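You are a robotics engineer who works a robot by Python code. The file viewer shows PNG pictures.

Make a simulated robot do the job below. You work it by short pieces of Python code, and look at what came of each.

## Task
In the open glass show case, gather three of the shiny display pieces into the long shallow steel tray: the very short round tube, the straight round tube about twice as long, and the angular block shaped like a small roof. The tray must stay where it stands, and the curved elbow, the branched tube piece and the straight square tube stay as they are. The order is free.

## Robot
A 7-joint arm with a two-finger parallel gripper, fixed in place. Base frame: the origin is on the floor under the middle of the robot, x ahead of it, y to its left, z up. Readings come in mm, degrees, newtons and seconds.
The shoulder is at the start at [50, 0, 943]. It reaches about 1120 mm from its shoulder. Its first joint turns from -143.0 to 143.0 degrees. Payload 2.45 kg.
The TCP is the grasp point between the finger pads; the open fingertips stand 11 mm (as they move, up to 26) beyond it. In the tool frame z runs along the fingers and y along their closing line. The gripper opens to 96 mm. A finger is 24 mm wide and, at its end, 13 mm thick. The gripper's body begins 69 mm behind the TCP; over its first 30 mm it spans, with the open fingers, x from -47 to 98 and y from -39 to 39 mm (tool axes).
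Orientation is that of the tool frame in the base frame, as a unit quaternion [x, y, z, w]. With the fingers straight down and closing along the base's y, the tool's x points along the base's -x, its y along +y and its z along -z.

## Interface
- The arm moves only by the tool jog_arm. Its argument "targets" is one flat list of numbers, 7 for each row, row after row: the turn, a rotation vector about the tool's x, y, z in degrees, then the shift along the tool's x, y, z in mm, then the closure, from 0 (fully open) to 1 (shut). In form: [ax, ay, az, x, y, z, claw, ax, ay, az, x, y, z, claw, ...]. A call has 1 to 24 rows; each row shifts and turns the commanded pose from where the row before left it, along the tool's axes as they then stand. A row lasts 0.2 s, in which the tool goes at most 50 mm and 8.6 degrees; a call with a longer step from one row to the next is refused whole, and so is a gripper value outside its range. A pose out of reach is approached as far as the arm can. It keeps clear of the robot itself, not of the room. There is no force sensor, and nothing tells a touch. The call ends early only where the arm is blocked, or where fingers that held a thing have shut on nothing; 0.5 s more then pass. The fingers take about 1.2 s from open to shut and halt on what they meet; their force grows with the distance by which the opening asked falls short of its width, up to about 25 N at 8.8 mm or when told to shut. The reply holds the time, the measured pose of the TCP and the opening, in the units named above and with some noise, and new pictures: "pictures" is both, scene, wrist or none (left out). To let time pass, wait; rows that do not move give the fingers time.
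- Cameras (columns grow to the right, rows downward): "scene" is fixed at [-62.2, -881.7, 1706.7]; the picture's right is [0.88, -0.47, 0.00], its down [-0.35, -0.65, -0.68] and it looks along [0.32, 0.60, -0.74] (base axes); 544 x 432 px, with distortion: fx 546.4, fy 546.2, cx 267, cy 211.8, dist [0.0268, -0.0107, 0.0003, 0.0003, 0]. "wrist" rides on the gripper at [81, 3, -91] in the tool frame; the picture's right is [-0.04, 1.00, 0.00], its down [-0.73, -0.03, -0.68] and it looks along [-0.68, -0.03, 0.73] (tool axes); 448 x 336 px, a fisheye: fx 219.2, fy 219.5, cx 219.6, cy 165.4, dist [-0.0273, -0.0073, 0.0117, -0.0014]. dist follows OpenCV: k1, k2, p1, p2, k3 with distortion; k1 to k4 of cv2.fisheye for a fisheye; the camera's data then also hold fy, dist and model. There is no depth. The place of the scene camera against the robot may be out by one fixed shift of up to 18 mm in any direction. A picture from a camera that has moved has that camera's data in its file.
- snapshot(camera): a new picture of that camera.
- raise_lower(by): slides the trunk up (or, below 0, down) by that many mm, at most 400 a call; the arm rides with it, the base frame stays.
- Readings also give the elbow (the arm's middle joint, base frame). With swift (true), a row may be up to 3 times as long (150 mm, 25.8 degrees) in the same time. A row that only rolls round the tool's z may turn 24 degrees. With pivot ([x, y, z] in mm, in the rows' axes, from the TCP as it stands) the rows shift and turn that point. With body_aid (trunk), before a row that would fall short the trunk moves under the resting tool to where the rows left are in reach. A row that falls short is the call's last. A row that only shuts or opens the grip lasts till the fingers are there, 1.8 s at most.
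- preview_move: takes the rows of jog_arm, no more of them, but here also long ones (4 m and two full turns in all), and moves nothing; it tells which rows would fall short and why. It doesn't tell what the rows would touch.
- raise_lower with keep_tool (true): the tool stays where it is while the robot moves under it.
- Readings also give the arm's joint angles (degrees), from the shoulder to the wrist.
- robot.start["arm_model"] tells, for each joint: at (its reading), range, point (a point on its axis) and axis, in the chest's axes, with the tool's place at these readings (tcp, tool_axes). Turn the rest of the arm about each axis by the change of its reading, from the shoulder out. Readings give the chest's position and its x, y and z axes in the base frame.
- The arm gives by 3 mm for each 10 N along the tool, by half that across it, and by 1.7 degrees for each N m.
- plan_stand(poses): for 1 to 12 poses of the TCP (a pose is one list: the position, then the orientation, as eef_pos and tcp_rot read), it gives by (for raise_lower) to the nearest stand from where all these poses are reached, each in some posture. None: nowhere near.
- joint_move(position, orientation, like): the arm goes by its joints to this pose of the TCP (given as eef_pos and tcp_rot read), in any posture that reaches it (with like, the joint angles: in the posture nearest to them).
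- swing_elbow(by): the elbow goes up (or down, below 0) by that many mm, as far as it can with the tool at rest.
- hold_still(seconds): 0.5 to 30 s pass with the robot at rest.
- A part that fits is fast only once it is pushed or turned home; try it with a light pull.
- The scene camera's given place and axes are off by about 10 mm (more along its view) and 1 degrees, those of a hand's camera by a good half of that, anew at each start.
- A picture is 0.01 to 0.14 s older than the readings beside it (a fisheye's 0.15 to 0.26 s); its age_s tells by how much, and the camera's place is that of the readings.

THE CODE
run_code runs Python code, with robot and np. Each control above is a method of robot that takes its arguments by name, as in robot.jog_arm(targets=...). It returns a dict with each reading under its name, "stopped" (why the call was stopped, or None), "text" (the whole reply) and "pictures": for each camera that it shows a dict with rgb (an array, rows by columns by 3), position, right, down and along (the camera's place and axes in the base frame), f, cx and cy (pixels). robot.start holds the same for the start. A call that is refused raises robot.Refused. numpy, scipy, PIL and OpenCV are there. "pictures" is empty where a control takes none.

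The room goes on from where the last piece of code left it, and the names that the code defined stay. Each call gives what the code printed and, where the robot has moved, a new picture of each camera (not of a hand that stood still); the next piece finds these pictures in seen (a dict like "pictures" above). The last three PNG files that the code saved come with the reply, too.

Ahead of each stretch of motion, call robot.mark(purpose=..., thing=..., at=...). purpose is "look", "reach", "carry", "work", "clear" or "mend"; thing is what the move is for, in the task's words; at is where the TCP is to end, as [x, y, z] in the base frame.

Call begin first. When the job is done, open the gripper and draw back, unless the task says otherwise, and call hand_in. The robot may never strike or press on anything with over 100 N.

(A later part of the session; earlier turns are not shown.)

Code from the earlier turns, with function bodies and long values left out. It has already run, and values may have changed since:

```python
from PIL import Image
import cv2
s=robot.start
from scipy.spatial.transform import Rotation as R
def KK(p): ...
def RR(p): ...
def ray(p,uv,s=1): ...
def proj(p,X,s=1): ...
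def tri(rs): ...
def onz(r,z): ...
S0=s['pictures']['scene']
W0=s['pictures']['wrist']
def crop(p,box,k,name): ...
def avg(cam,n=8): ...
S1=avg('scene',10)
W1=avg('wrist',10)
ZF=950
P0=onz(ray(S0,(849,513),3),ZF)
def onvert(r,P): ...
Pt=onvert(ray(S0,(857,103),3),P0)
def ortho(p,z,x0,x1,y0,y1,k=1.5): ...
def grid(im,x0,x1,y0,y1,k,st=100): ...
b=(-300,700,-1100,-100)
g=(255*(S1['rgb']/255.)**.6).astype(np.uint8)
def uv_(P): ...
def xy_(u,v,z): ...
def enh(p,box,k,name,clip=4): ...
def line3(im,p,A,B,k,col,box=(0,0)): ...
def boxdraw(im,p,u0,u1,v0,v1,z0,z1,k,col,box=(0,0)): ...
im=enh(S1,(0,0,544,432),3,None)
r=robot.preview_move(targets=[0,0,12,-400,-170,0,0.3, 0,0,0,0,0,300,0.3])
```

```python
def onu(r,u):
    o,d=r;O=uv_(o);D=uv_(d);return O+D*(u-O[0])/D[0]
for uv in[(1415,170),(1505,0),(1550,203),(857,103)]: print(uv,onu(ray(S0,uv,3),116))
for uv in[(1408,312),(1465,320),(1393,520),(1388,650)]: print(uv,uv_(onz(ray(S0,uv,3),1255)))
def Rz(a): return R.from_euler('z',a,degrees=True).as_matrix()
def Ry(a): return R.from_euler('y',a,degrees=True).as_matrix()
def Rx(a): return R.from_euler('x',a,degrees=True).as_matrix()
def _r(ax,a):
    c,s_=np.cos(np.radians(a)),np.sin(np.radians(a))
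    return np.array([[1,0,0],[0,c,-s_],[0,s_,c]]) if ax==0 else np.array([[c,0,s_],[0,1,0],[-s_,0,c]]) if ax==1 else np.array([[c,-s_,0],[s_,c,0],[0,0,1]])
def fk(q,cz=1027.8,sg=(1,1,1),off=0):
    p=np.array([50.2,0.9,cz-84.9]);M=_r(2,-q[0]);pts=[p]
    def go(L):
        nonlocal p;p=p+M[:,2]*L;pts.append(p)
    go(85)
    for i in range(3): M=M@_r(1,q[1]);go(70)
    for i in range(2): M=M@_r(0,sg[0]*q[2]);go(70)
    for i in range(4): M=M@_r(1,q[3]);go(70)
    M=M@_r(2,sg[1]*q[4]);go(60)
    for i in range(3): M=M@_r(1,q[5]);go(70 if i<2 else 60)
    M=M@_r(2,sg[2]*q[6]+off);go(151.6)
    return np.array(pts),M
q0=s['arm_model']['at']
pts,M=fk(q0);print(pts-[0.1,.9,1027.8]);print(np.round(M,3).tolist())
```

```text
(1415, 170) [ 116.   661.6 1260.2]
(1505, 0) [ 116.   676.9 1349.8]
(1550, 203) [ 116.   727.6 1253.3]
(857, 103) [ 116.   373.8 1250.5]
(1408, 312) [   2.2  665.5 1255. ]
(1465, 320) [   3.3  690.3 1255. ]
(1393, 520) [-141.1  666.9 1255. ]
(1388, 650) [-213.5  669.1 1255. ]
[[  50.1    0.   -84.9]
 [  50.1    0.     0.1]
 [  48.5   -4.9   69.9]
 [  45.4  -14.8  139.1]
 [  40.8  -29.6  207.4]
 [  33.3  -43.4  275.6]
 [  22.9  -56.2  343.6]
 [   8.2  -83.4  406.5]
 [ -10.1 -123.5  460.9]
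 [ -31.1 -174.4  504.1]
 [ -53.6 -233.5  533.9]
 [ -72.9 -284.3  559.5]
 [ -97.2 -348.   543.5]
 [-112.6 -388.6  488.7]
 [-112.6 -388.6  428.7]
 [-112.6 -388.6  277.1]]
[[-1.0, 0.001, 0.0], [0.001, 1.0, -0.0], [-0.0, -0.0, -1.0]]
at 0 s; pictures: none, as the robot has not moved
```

```python
from scipy.optimize import least_squares
LIM=np.array(s['arm_model']['range'])
def tool(yaw,tilt=0,side=0):
    # yaw: heading of tool x; tilt: wrist leans toward tool +x ; side: wrist leans toward tool +y
    return Rz(yaw)@Rx(180)@Ry(-tilt)@Rx(side)
def err(q,P,M,cz):
    pts,m=fk(q,cz);return np.r_[pts[-1]-[0,0,1.2]-P,R.from_matrix(m@M.T).as_rotvec()*300]
WQ=np.array([1,3,2,4,1,3,1.])
def ik(P,M,q,cz=1027.8,q3=None):
    f=lambda x:np.r_[err(x,P,M,cz),1e-3*(x-q)*WQ,[0 if q3 is None else .05*(x[2]-q3)]]
    r=least_squares(f,np.clip(q,LIM[:,0]+1e-3,LIM[:,1]-1e-3),bounds=(LIM[:,0],LIM[:,1]))
    return r.x,np.linalg.norm(r.fun[:6])
VF,VB,VL,UE,ZT=380,727,658,114,1254
def dbox(P,lo,hi): return np.linalg.norm(np.maximum(0,np.maximum(np.array(lo)-P,P-np.array(hi))),axis=1)
def dists(X):
    U=np.array([uv_(x) for x in X])
    lid=U-[0,VL,ZT];lid=lid@Rx(-10)
    return dict(front=dbox(U,(-650,VF-8,900),(125,VF,ZT)).min(),back=dbox(U,(-650,VB,900),(125,VB+8,ZT)).min(),strip=dbox(U,(-650,VL,ZT-15),(125,VB,ZT+6)).min(),lid=dbox(lid,(-650,0,0),(125,6,300)).min(),end=dbox(U,(UE,VF,900),(UE+8,VB,ZT)).min())
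def armline(q,cz=1027.8):
    pts,M=fk(q,cz);pts[-1]=pts[-1]-M[:,2]*99
    return np.vstack([np.linspace(pts[i],pts[i+1],6) for i in range(len(pts)-1)])
def handpts(P,M,w=60):
    L=[(x,y,z) for x in(-47,47) for y in(-39,39) for z in(-69,-99)]+[(98,y,z) for y in(-25,25) for z in(-75,-110)]+[(x,y*(w/2+13),24) for x in(-12,12) for y in(-1,1)]+[(x,y*(w/2+28),-20) for x in(-14,14) for y in(-1,1)]
    return P+np.array(L)@M.T
def fmt(d): return ' '.join(f'{k}:{v:.0f}' for k,v in d.items())
poses={'long':([335,-589,985],tool(168,22)),'longP45':(xy_(-200,537,990),tool(45,22)),'longP225':(xy_(-200,537,990),tool(225,22)),
'short':([311,-315,985],tool(-12,20)),'shortP':(xy_(-100,537,990),tool(45,20)),'roof':([122,-490,985],tool(-5,25)),'roofP':(xy_(-310,537,990),tool(45,25))}
for n,(P,M) in poses.items():
    P=np.array(P,float);print(n,'hand',fmt(dists(handpts(P,M))))
    for q3 in(-20,-10,0,10,20):
        best=min([ik(P,M,np.array([70,15,q3,20,0,25,j7]),q3=q3) for j7 in(-100,100)],key=lambda t:round(t[1]))
        print('   ',best[0],round(best[1],1),fmt(dists(armline(best[0]))))
```

```text
long hand front:149 back:33 strip:145 lid:159 end:242
    [ 97.7  14.5 -20.   14.9  51.6  21.4 -74.2] 0.0 front:69 back:105 strip:91 lid:99 end:231
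    [ 84.5  15.  -10.   16.6  38.1  19.9 -74.3] 0.0 front:81 back:105 strip:91 lid:99 end:237
    [ 72.5  15.2   0.   17.1  22.8  19.  -71.6] 0.0 front:82 back:105 strip:91 lid:99 end:240
    [ 60.6  15.   10.   16.5   6.9  19.1 -67.5] 0.0 front:76 back:105 strip:91 lid:99 end:236
    [ 47.4  14.6  20.   14.8  -8.4  20.2 -64.2] 0.0 front:63 back:105 strip:91 lid:100 end:226
longP45 hand front:99 back:132 strip:162 lid:175 end:182
    [  78.9   10.   -20.4   21.6 -164.   -17.8 -108.7] 0.0 front:85 back:190 strip:131 lid:136 end:148
    [  78.9   10.   -20.4   21.6 -164.   -17.8 -108.7] 0.0 front:85 back:190 strip:131 lid:136 end:148
    [ 59.4  10.9  -0.1  23.  -26.9  17.6  91.7] 0.0 front:95 back:190 strip:131 lid:136 end:195
    [ 50.1  10.6   9.9  22.7 -46.1  19.4  99.3] 0.0 front:90 back:190 strip:132 lid:137 end:206
    [ 40.2   9.6  19.9  21.9 -63.1  22.1 103.4] 0.0 front:80 back:190 strip:132 lid:137 end:213
longP225 hand front:99 back:132 strip:162 lid:175 end:294
    [ 106.1   14.5  -19.9   13.7   45.6   30.1 -130.7] 0.0 front:69 back:190 strip:132 lid:137 end:271
    [  92.3   15.   -10.    15.5   32.    28.6 -131. ] 0.0 front:78 back:190 strip:132 lid:137 end:271
    [  79.8   15.2    0.    16.    18.    27.9 -129. ] 0.0 front:79 back:190 strip:132 lid:137 end:268
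    [  67.4   15.1   10.    15.5    3.9   28.1 -126.1] 0.0 front:74 back:190 strip:132 lid:137 end:255
    [  53.7   14.7   20.    13.6   -9.8   29.3 -124.1] 0.0 front:64 back:190 strip:132 lid:138 end:239
short hand front:23 back:162 strip:206 lid:220 end:25
    [ 59.7   8.1 -20.   23.9  25.6  24.9 134.4] 0.0 front:84 back:224 strip:161 lid:163 end:54
    [ 51.2   9.  -10.   24.7   7.6  23.5 143.8] 0.0 front:91 back:224 strip:160 lid:162 end:62
    [ 43.2   9.2  -0.   24.9 -10.7  23.5 154. ] 0.0 front:91 back:224 strip:160 lid:162 end:68
    [ 35.1   8.8   9.9  24.7 -28.5  24.8 163.4] 0.0 front:91 back:224 strip:160 lid:162 end:73
    [ 26.5   7.9  19.9  23.9 -45.2  27.3 170.6] 0.0 front:88 back:224 strip:161 lid:163 end:77
shortP hand front:99 back:132 strip:162 lid:175 end:84
    [  67.4    9.1  -20.1   22.8 -161.8  -18.6 -101.5] 0.0 front:87 back:190 strip:131 lid:136 end:98
    [  66.3    9.2  -19.    22.9 -164.   -18.5 -100.4] 0.0 front:88 back:190 strip:131 lid:136 end:100
    [ 49.3  10.   -0.1  24.  -24.4  18.4 100.1] 0.0 front:100 back:190 strip:130 lid:135 end:120
    [ 40.6   9.7   9.9  23.7 -43.8  20.2 108.5] 0.0 front:97 back:190 strip:131 lid:136 end:126
    [ 31.3   8.7  19.9  22.9 -61.1  23.1 113.5] 0.0 front:87 back:190 strip:131 lid:136 end:130
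roof hand front:9 back:175 strip:222 lid:236 end:268
    [ 88.8  10.8 -20.   20.5  11.3  23.8 112. ] 0.0 front:79 back:226 strip:160 lid:161 end:191
    [ 78.4  11.6 -10.   21.6  -6.3  23.  119.5] 0.0 front:85 back:226 strip:160 lid:161 end:220
    [ 68.7  11.7  -0.   21.9 -23.7  23.5 127. ] 0.0 front:85 back:226 strip:161 lid:162 end:245
    [ 58.9  11.4  10.   21.6 -40.3  25.  133.1] 0.0 front:80 back:226 strip:163 lid:164 end:260
    [ 48.4  10.4  19.9  20.6 -56.1  27.4 136.7] 0.0 front:70 back:226 strip:164 lid:167 end:263
roofP hand front:99 back:132 strip:162 lid:175 end:289
    [  94.9   11.5  -23.4   18.4 -164.   -18.1 -114.8] 0.0 front:72 back:190 strip:133 lid:138 end:190
    [  94.9   11.5  -23.4   18.4 -164.   -18.1 -114.8] 0.0 front:72 back:190 strip:133 lid:138 end:190
    [ 69.1  12.7  -0.1  20.8 -29.3  17.3  82.9] 0.0 front:86 back:190 strip:133 lid:138 end:240
    [ 58.8  12.4   9.9  20.5 -47.2  18.8  88.5] 0.0 front:80 back:190 strip:133 lid:138 end:251
    [ 47.6  11.6  19.9  19.3 -63.1  21.   90.8] 0.0 front:69 back:190 strip:133 lid:139 end:252
at 0 s; pictures: none, as the robot has not moved
```

```python
Pc=np.array(s['eef_pos']);Mc=R.from_quat(s['tcp_rot']).as_matrix()
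def ontool(p,uv,k,x,Pc,Mc):
    o,d=ray(p,uv,k);o=Mc.T@(o-Pc);d=Mc.T@d;return o+d*(x-o[0])/d[0]
for n,uv,x in[('Ltipn',(385,392),12),('Ltipf',(420,485),-12),('Lbn',(298,580),12),('Lbf',(355,662),-12),('Lout',(335,400),12),('Lkn',(222,590),14),('Lkno',(187,600),14),('Lpiv',(405,865),14),
 ('Rtipn',(937,375),12),('Rtipf',(912,470),-12),('Rbn',(1042,555),12),('Rbf',(990,645),-12),('Rkn',(1115,562),14),('Rkno',(1155,570),14),('Rpiv',(945,850),14)]:
    print(n,ontool(W1,uv,3,x,Pc,Mc))
def zoom(p,box,k,name,gam=.8,st=10):
    a=p['rgb'][box[1]:box[3],box[0]:box[2]];a=(255*(a/255.)**gam).astype(np.uint8)
    a=cv2.resize(a,None,fx=k,fy=k,interpolation=cv2.INTER_CUBIC)
    for x in range(-(-box[0]//st)*st,box[2],st):
        X=int((x-box[0]+.5)*k);cv2.line(a,(X,0),(X,8),(255,0,0),1);cv2.putText(a,str(x),(X-12,20),0,.4,(255,0,0),1)
    for y in range(-(-box[1]//st)*st,box[3],st):
        Y=int((y-box[1]+.5)*k);cv2.line(a,(0,Y),(8,Y),(255,0,0),1);cv2.putText(a,str(y),(10,Y+4),0,.4,(255,0,0),1)
    if name: Image.fromarray(a).save(name)
    return a
zoom(S1,(200,290,300,370),10,'a.png');zoom(S1,(270,190,390,280),10,'b.png');zoom(S1,(355,285,465,360),10,'c.png')
```

```text
Ltipn [ 12.  -59.1  18.5]
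Ltipf [-12.  -56.6  15.5]
Lbn [ 12.  -57.6 -33.7]
Lbf [-12.  -57.4 -33. ]
Lout [ 12.  -71.4  17.2]
Lkn [ 14.  -70.9 -38.1]
Lkno [ 14.  -78.  -40.6]
Lpiv [ 14.  -27.8 -76. ]
Rtipn [12.  57.3 18. ]
Rtipf [-12.   55.7  15.6]
Rbn [ 12.   58.9 -32.8]
Rbf [-12.   58.1 -32.8]
Rkn [ 14.   71.  -37.2]
Rkno [ 14.   78.9 -39.7]
Rpiv [ 14.   29.8 -75.4]
at 0 s; pictures: a.png, b.png, c.png
```

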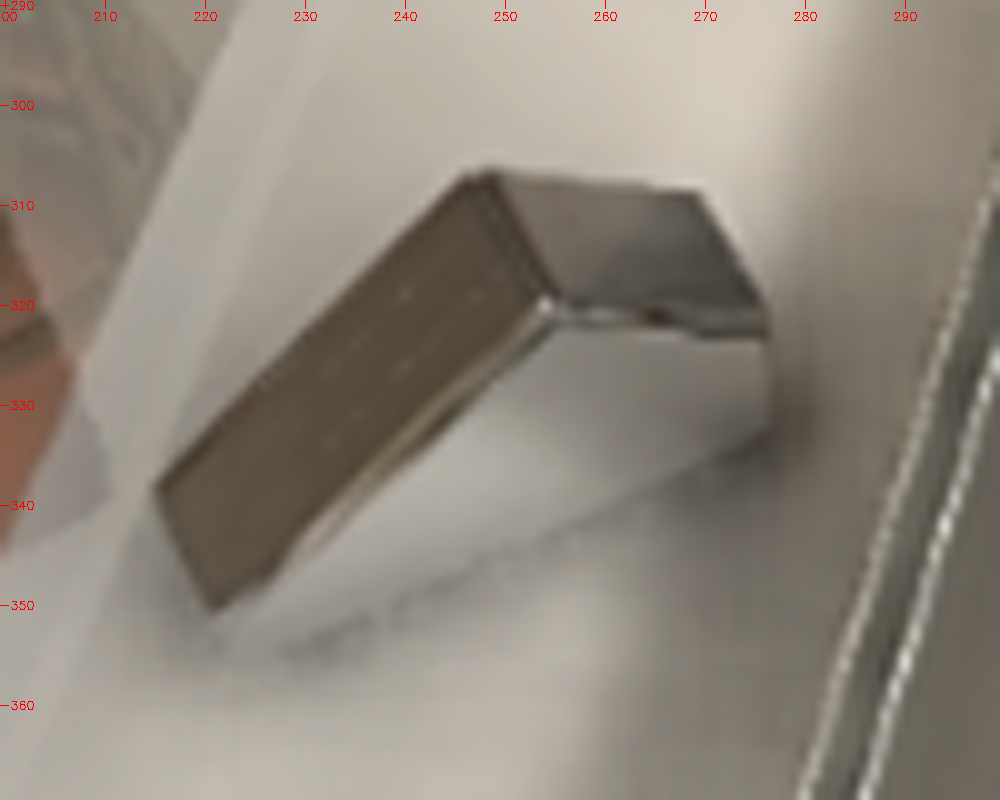

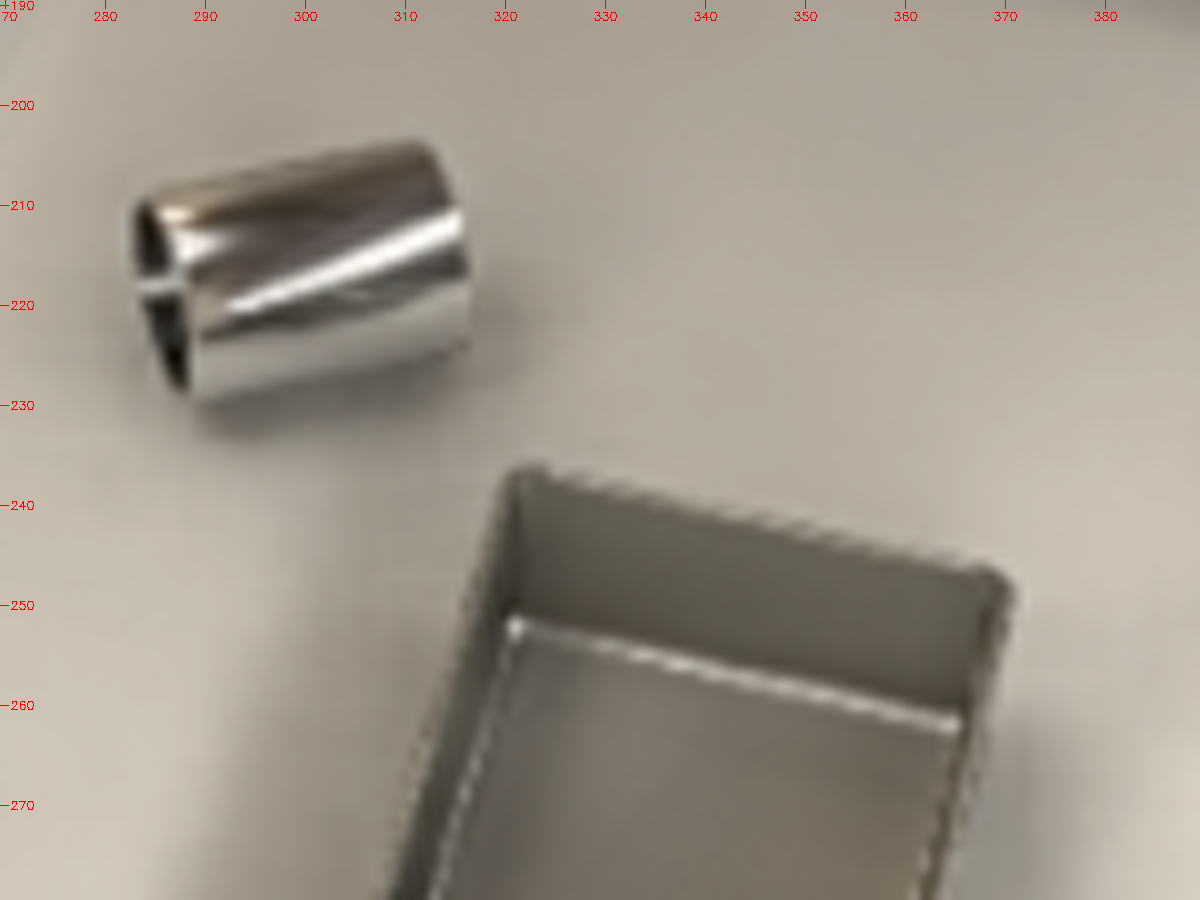

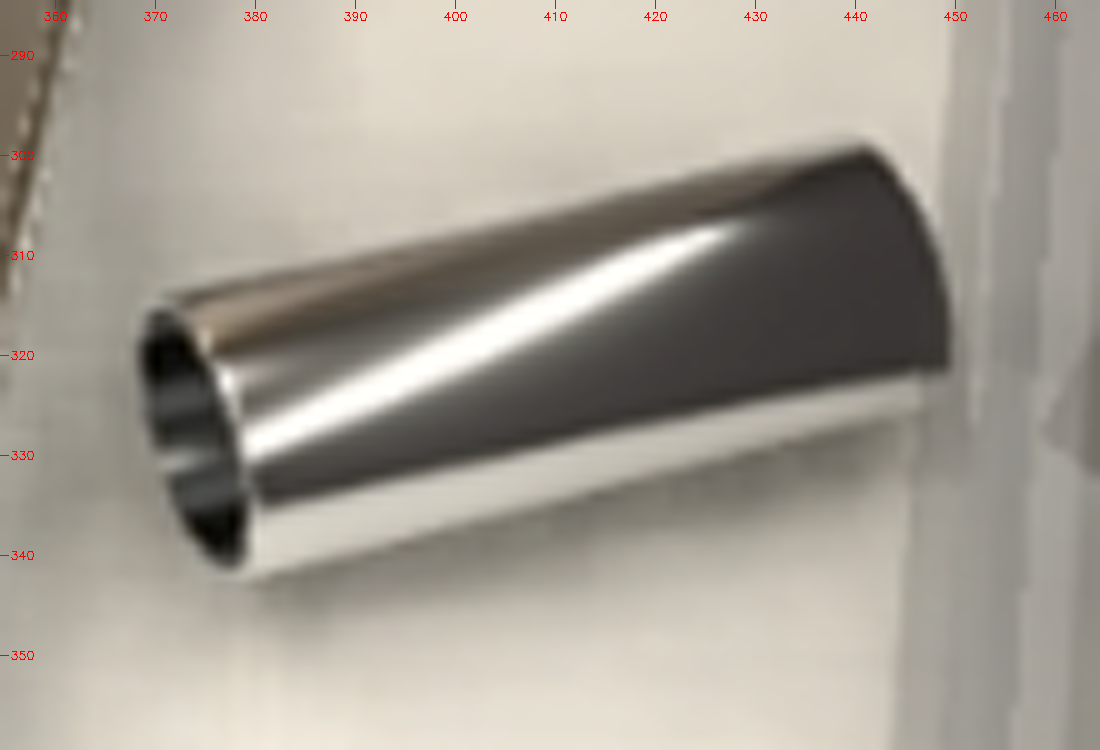

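```python
from scipy.interpolate import PchipInterpolator, CubicSpline
cmd=dict(P=np.array(s['eef_pos'],float),M=R.from_quat(s['tcp_rot']).as_matrix(),st=np.r_[uv_(s['eef_pos']),180,0,0,96.])
last=s
# state: u,v,z,yaw,tilt,side,opening
def pose(st): return xy_(*st[:3]),tool(*st[3:6])
def path(wps,vmax=35,amax=7.5,ease=2.5,slow_end=1.0):
    W=np.array([cmd['st']]+[list(w) for w in wps],float)
    def cost(a,b):
        (P,M),(Q,N)=pose(a),pose(b);return max(np.linalg.norm(P-Q)/vmax,np.degrees(R.from_matrix(M.T@N).magnitude())/amax,1e-6)
    t=np.r_[0,np.cumsum([cost(a,b) for a,b in zip(W,W[1:])])]
    f=PchipInterpolator(t,W);tt=np.linspace(0,t[-1],300);D=f(tt)
    c=np.r_[0,np.cumsum([cost(a,b) for a,b in zip(D,D[1:])])];L=c[-1]
    cm=(c[1:]+c[:-1])/2
    v=np.minimum(1,np.minimum(np.sqrt(2*cm/ease),np.sqrt(2*(L-cm)/(ease*slow_end))))
    T=np.r_[0,np.cumsum(np.diff(c)/v)];n=int(np.ceil(T[-1]))
    return f(np.interp(np.linspace(0,T[-1],n+1)[1:],T,tt))
def rows(sts):
    P,M=cmd['P'],cmd['M'];out=[]
    for st in sts:
        Q,N=pose(st);out.append(list(np.degrees(R.from_matrix(M.T@N).as_rotvec()))+list(M.T@(Q-P))+[float(np.clip(1-st[6]/96,0,1))]);P,M=Q,N
    return [float(x) for r in out for x in r]
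def tipz(w): return 11+np.sqrt(47**2-(w/2-13)**2)-31.4
def handpts(P,M,w=60):
    t=tipz(w)
    L=[(x,y,z) for x in(-47,47) for y in(-39,39) for z in(-69,-99,-130)]+[(x,y,z) for y in(-22,25) for x,z in((90,-80),(98,-90),(105,-110))]+[(x,y*(w/2+13),t) for x in(-12,12) for y in(-1,1)]+[(x,y*(w/2+18),t-46) for x in(-14,14) for y in(-1,1)]
    return P+np.array(L)@M.T
def check(sts,wmin=0,every=1):
    q=np.array(last['joint angles']);cz=last['chest position'][2]
    for i,st in enumerate(sts):
        P,M=pose(st);q,e=ik(P,M,q,cz)
        if i%every==0 or i==len(sts)-1:
            h=dists(handpts(P,M,max(wmin,st[6])));a=dists(armline(q,cz));kh=min(h,key=h.get);ka=min(a,key=a.get)
            print(i,np.round(st).astype(int),np.round(q).astype(int),f'e{e:.0f} hand {kh} {h[kh]:.0f} arm {ka} {a[ka]:.0f}')
    print(robot.preview_move(targets=rows(sts[:24]))['text'])
def run(sts,pictures='none'):
    global last
    for i in range(0,len(sts),24):
        part=sts[i:i+24];r=robot.jog_arm(targets=rows(part),pictures=pictures);last=r
        cmd['st']=np.array(part[-1]);cmd['P'],cmd['M']=pose(part[-1])
        if r['stopped']: break
    print(r['text']);print('pos err',np.array(r['eef_pos'])-cmd['P'],'rot err',np.degrees(R.from_matrix(cmd['M'].T@R.from_quat(r['tcp_rot']).as_matrix()).as_rotvec()))
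    print('arm',fmt(dists(armline(r['joint angles'],r['chest position'][2]))))
    return r
p1=path([(-305,370,1322,174,14,0,80),(-250,530,1275,168,22,0,68)])
check(p1)
```

```text
0 [-352  203 1306  180    1    0   95] [ 107    4    2   13   -4   39 -110] e0 hand front 125 arm front 228
1 [-347  223 1311  179    3    0   93] [ 109    5    1   12    1   39 -108] e4 hand front 108 arm front 217
2 [-339  254 1316  178    5    0   90] [ 105    5    2   12    3   39 -103] e11 hand front 85 arm front 201
3 [-330  286 1320  177    8    0   87] [102   5   2  12   4  39 -98] e14 hand front 64 arm front 185
4 [-321  319 1321  176   11    0   84] [ 99   6   3  11   7  39 -93] e15 hand front 54 arm front 172
5 [-311  351 1322  175   13    0   82] [ 96   7   3  10   9  39 -88] e15 hand front 48 arm front 162
6 [-301  383 1322  174   15    0   79] [ 94   7   2  10  12  39 -84] e13 hand front 54 arm front 157
7 [-291  415 1318  172   17    0   76] [ 93   8   2   9  15  39 -79] e9 hand front 42 arm front 155
8 [-280  446 1310  171   18    0   74] [ 92   9   1   8  19  39 -75] e3 hand front 46 arm front 155
9 [-270  476 1299  170   20    0   72] [ 90  10   1   8  20  38 -72] e0 hand front 68 arm front 156
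10 [-259  505 1287  169   21    0   70] [ 88  10   0   8  21  37 -69] e0 hand front 77 arm front 159
11 [-253  523 1279  168   22    0   68] [ 87  11   0   8  22  36 -68] e0 hand front 74 arm front 163
12 [-250  530 1275  168   22    0   68] [ 87  11   0   8  22  36 -67] e0 hand front 74 arm front 165
would fall short: row 2, 3, 4, 5 (row 2: joint 6 at its end (1 is at the shoulder); short by 4.0 mm and 0.0 degrees; another posture of the arm reaches the last pose; with body_aid the robot looks for a place from which the rows are in reach)
at 0 s; pictures: scene, wrist
```

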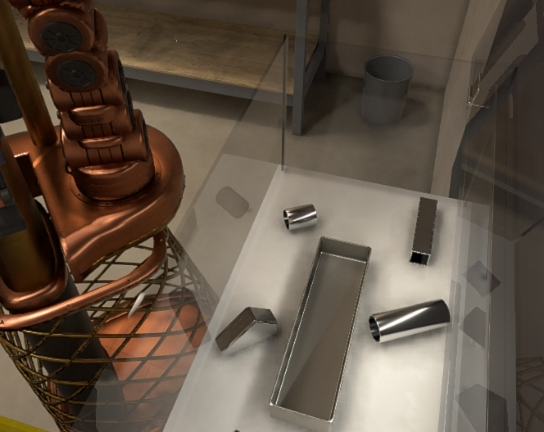

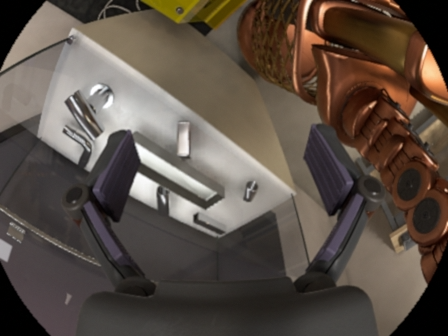

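```python
p1=path([(-300,370,1312,174,18,0,82),(-245,535,1262,168,22,0,68)])
check(p1)
```

```text
0 [-352  203 1305  180    1    0   95] [ 107    4    3   13   -4   39 -110] e0 hand front 124 arm front 228
1 [-345  224 1307  179    4    0   94] [ 109    5    1   12    2   39 -108] e3 hand front 106 arm front 216
2 [-336  255 1310  178    8    0   91] [ 105    5    2   12    4   39 -103] e8 hand front 80 arm front 197
3 [-326  288 1311  177   12    0   89] [102   6   3  12   6  39 -98] e9 hand front 57 arm front 180
4 [-316  321 1312  176   15    0   86] [ 99   6   4  11   9  39 -93] e8 hand front 45 arm front 166
5 [-305  353 1312  175   17    0   83] [ 97   7   4  11  12  39 -88] e6 hand front 38 arm front 156
6 [-295  386 1311  173   19    0   81] [ 95   8   3  10  15  39 -84] e3 hand front 44 arm front 151
7 [-284  418 1307  172   20    0   78] [ 93   8   3   9  17  39 -80] e0 hand front 31 arm front 147
8 [-274  449 1298  171   21    0   75] [ 91   9   2   9  18  38 -76] e0 hand front 42 arm front 144
9 [-264  480 1287  170   21    0   73] [ 89   9   2   9  20  36 -73] e0 hand front 69 arm front 145
10 [-254  509 1274  169   22    0   70] [ 87  10   1  10  20  35 -70] e0 hand front 65 arm front 150
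11 [-248  528 1266  168   22    0   69] [ 86  10   1  10  21  35 -68] e0 hand front 65 arm front 157
12 [-245  535 1262  168   22    0   68] [ 85  10   0   9  21  34 -67] e0 hand front 66 arm front 160
would fall short: row 3, 4 (row 3: joint 6 at its end (1 is at the shoulder); short by 33.0 mm and 4.0 degrees; another posture of the arm reaches the last pose; with body_aid the robot looks for a place from which the rows are in reach)
at 0 s; pictures: scene, wrist
```

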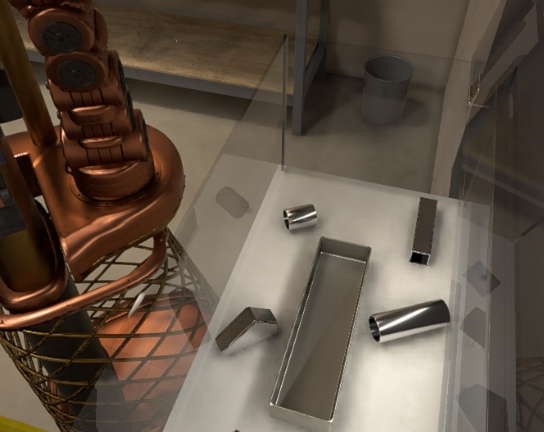

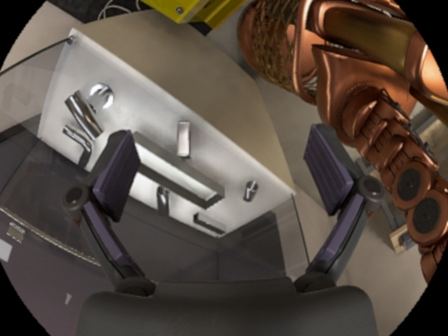

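```python
p1=path([(-300,370,1322,174,12,9,82),(-245,535,1262,168,22,0,68)])
check(p1)
```

```text
0 [-352  203 1306  180    1    1   95] [ 107    4    2   13   -4   38 -110] e0 hand front 125 arm front 229
1 [-345  224 1311  179    2    3   94] [ 106    4    2   13   -2   38 -107] e0 hand front 109 arm front 220
2 [-336  255 1317  178    4    5   91] [ 104    4    2   13    1   38 -102] e0 hand front 87 arm front 207
3 [-326  288 1320  177    7    7   89] [102   4   2  13   4  37 -97] e0 hand front 69 arm front 193
4 [-315  321 1322  176    9    8   86] [100   4   2  13   7  36 -93] e0 hand front 62 arm front 180
5 [-305  354 1322  175   11    9   83] [ 97   5   1  12  10  36 -88] e0 hand front 58 arm front 170
6 [-294  387 1321  173   13    9   81] [ 95   5   1  12  12  36 -84] e0 hand front 44 arm front 164
7 [-284  419 1316  172   15    8   78] [ 93   6   0  11  14  35 -80] e0 hand front 34 arm front 158
8 [-274  451 1305  171   17    7   75] [ 91   7   0  11  16  35 -76] e0 hand front 46 arm front 152
9 [-263  481 1292  170   19    5   73] [ 90   8   0  11  18  35 -73] e0 hand front 72 arm front 150
10 [-254  509 1277  169   21    3   70] [ 88   9   0  10  20  34 -70] e0 hand front 69 arm front 153
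11 [-247  528 1266  168   22    1   69] [ 87  10   0  10  22  34 -68] e0 hand front 66 arm front 157
12 [-245  535 1262  168   22    0   68] [ 86  10   0   9  22  34 -67] e0 hand front 66 arm front 160
every row is in reach
at 0 s; pictures: scene, wrist
```

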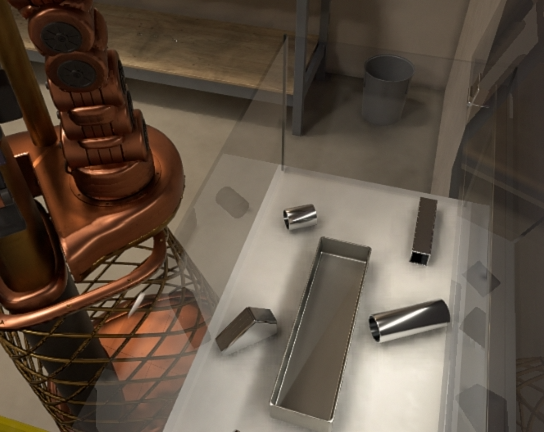

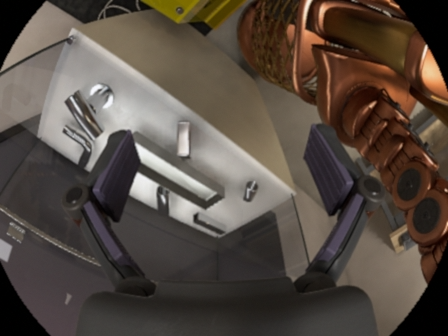

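```python
p1=path([(-300,380,1324,174,9,11,82),(-240,535,1258,168,13,3,68)])
check(p1,every=2)
if robot.preview_move(targets=rows(p1))['text'].startswith('every'):
    robot.mark(purpose='reach',thing='straight round tube about twice as long',at=[335,-589,985])
    r=run(p1)
    S2=avg('scene',6);W2=avg('wrist',6);r2=r
    zoom(S2,(0,0,544,432),3,'a.png',st=20);zoom(W2,(0,0,448,336),3,'b.png',st=20)
```

```text
0 [-352  203 1306  180    0    1   95] [ 107    4    2   13   -4   38 -110] e0 hand front 125 arm front 229
2 [-338  257 1318  178    4    6   92] [ 104    4    2   13    1   37 -102] e0 hand front 87 arm front 206
4 [-318  324 1323  176    7   10   87] [ 99   4   1  13   6  36 -93] e0 hand front 65 arm front 181
6 [-297  390 1324  174    9   11   81] [ 95   5  -1  12  10  35 -84] e0 hand front 44 arm front 167
8 [-273  454 1307  171   11    9   76] [ 91   7  -2  11  13  35 -75] e0 hand front 47 arm front 158
10 [-251  510 1275  169   13    6   70] [ 87   9  -3  10  16  35 -68] e0 hand front 81 arm front 160
12 [-240  535 1258  168   13    3   68] [ 86  10  -3   9  17  35 -64] e0 hand front 79 arm lid 160
every row is in reach
clock: 3.4
eef_pos: [208.8, -550.2, 1257.1]
tcp_rot: [0.106, 0.988, -0.038, 0.11]
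width: 67.3
joint angles: [84.3, 10.5, -2.2, 8.8, 15.4, 35.1, -64.4]
elbow: [103.5, -302.0, 1476.7]
joints allow a turn about the tool's z of: [230.0, -100.0]
trunk travel left (down, up): [-603.0, 37.0]
chest position: [0.2, 0.8, 1027.8]
chest axes: [[1.0, 0.0, 0.0], [0.0, 1.0, 0.0001], [0.0, -0.0001, 1.0]]
pos err [ 0.2 -2.2 -0.9] rot err [ 0.  -0.  -0.1]
arm front:167 back:236 strip:173 lid:160 end:293
at 3 s; pictures: scene, wrist, a.png, b.png
```

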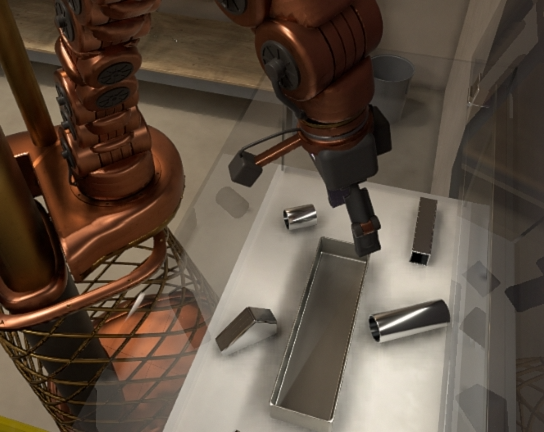

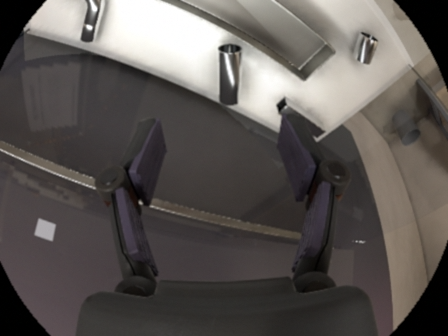

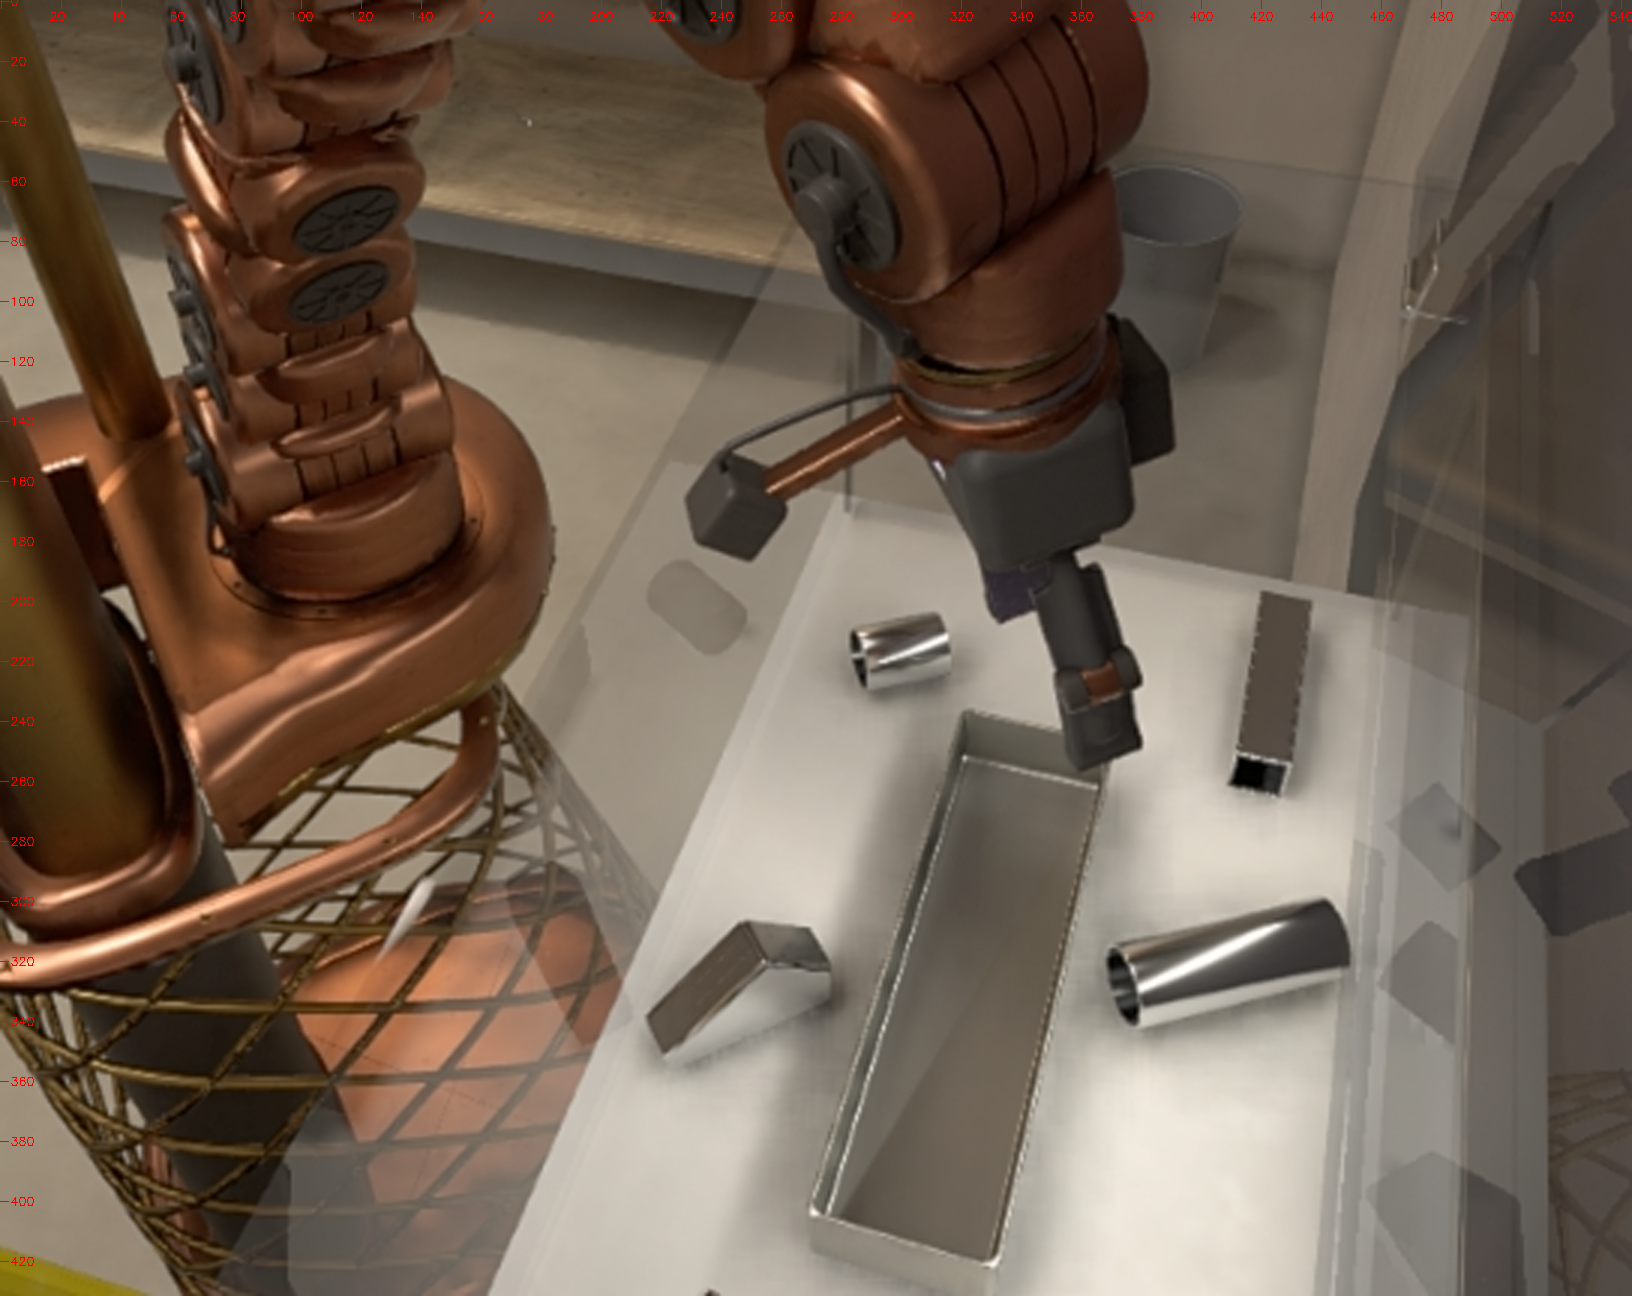

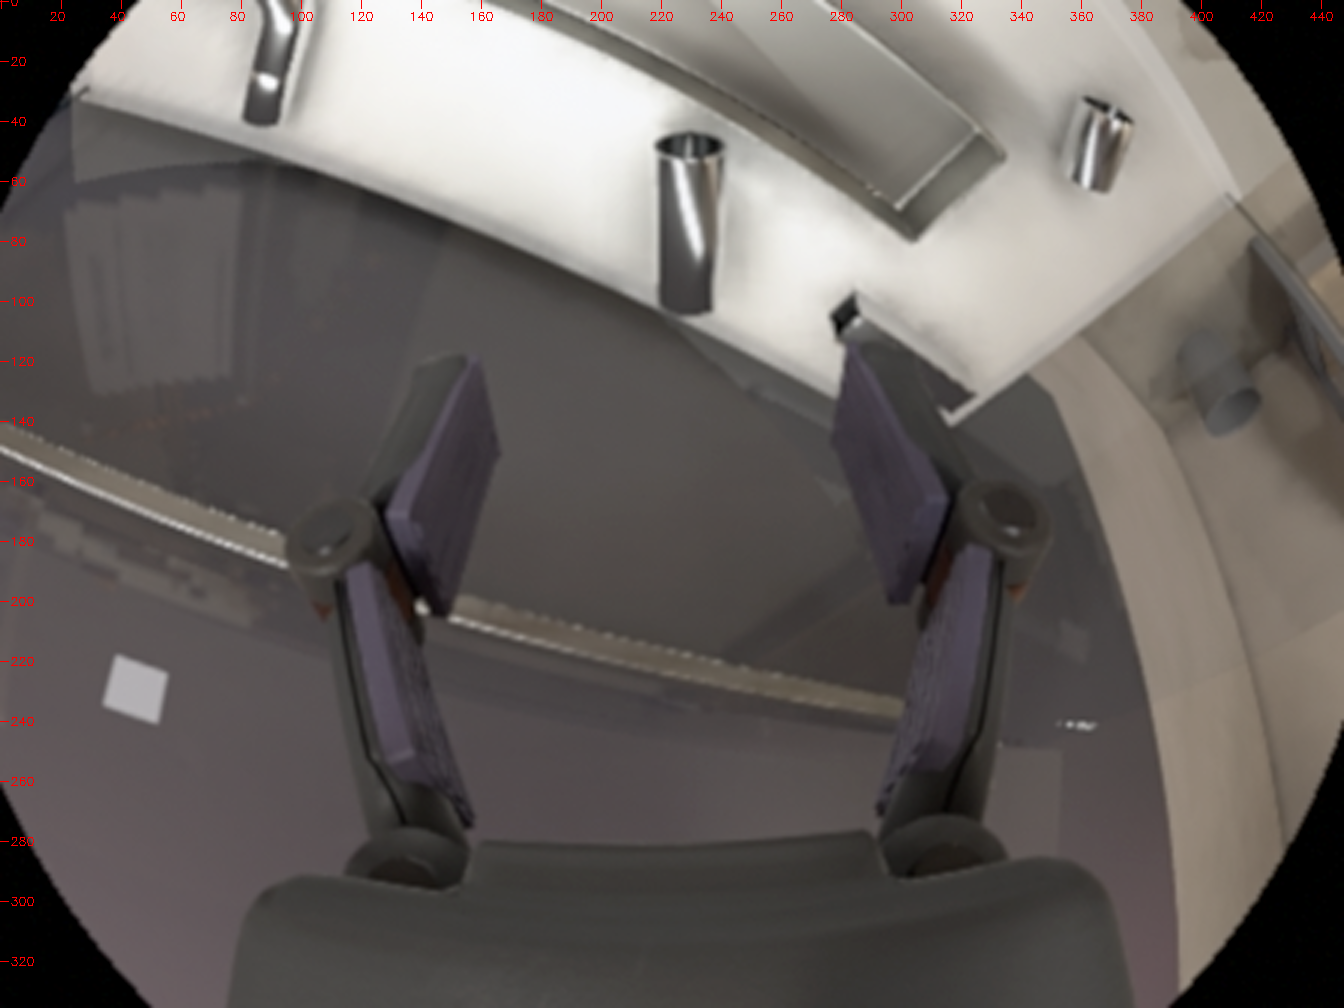

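```python
zoom(W2,(205,20,425,150),7,'a.png',gam=1.2);zoom(S2,(220,100,400,270),7,'b.png',gam=.6);zoom(S2,(260,380,350,432),12,'c.png')
```

```text
at 3 s; pictures: a.png, b.png, c.png
```

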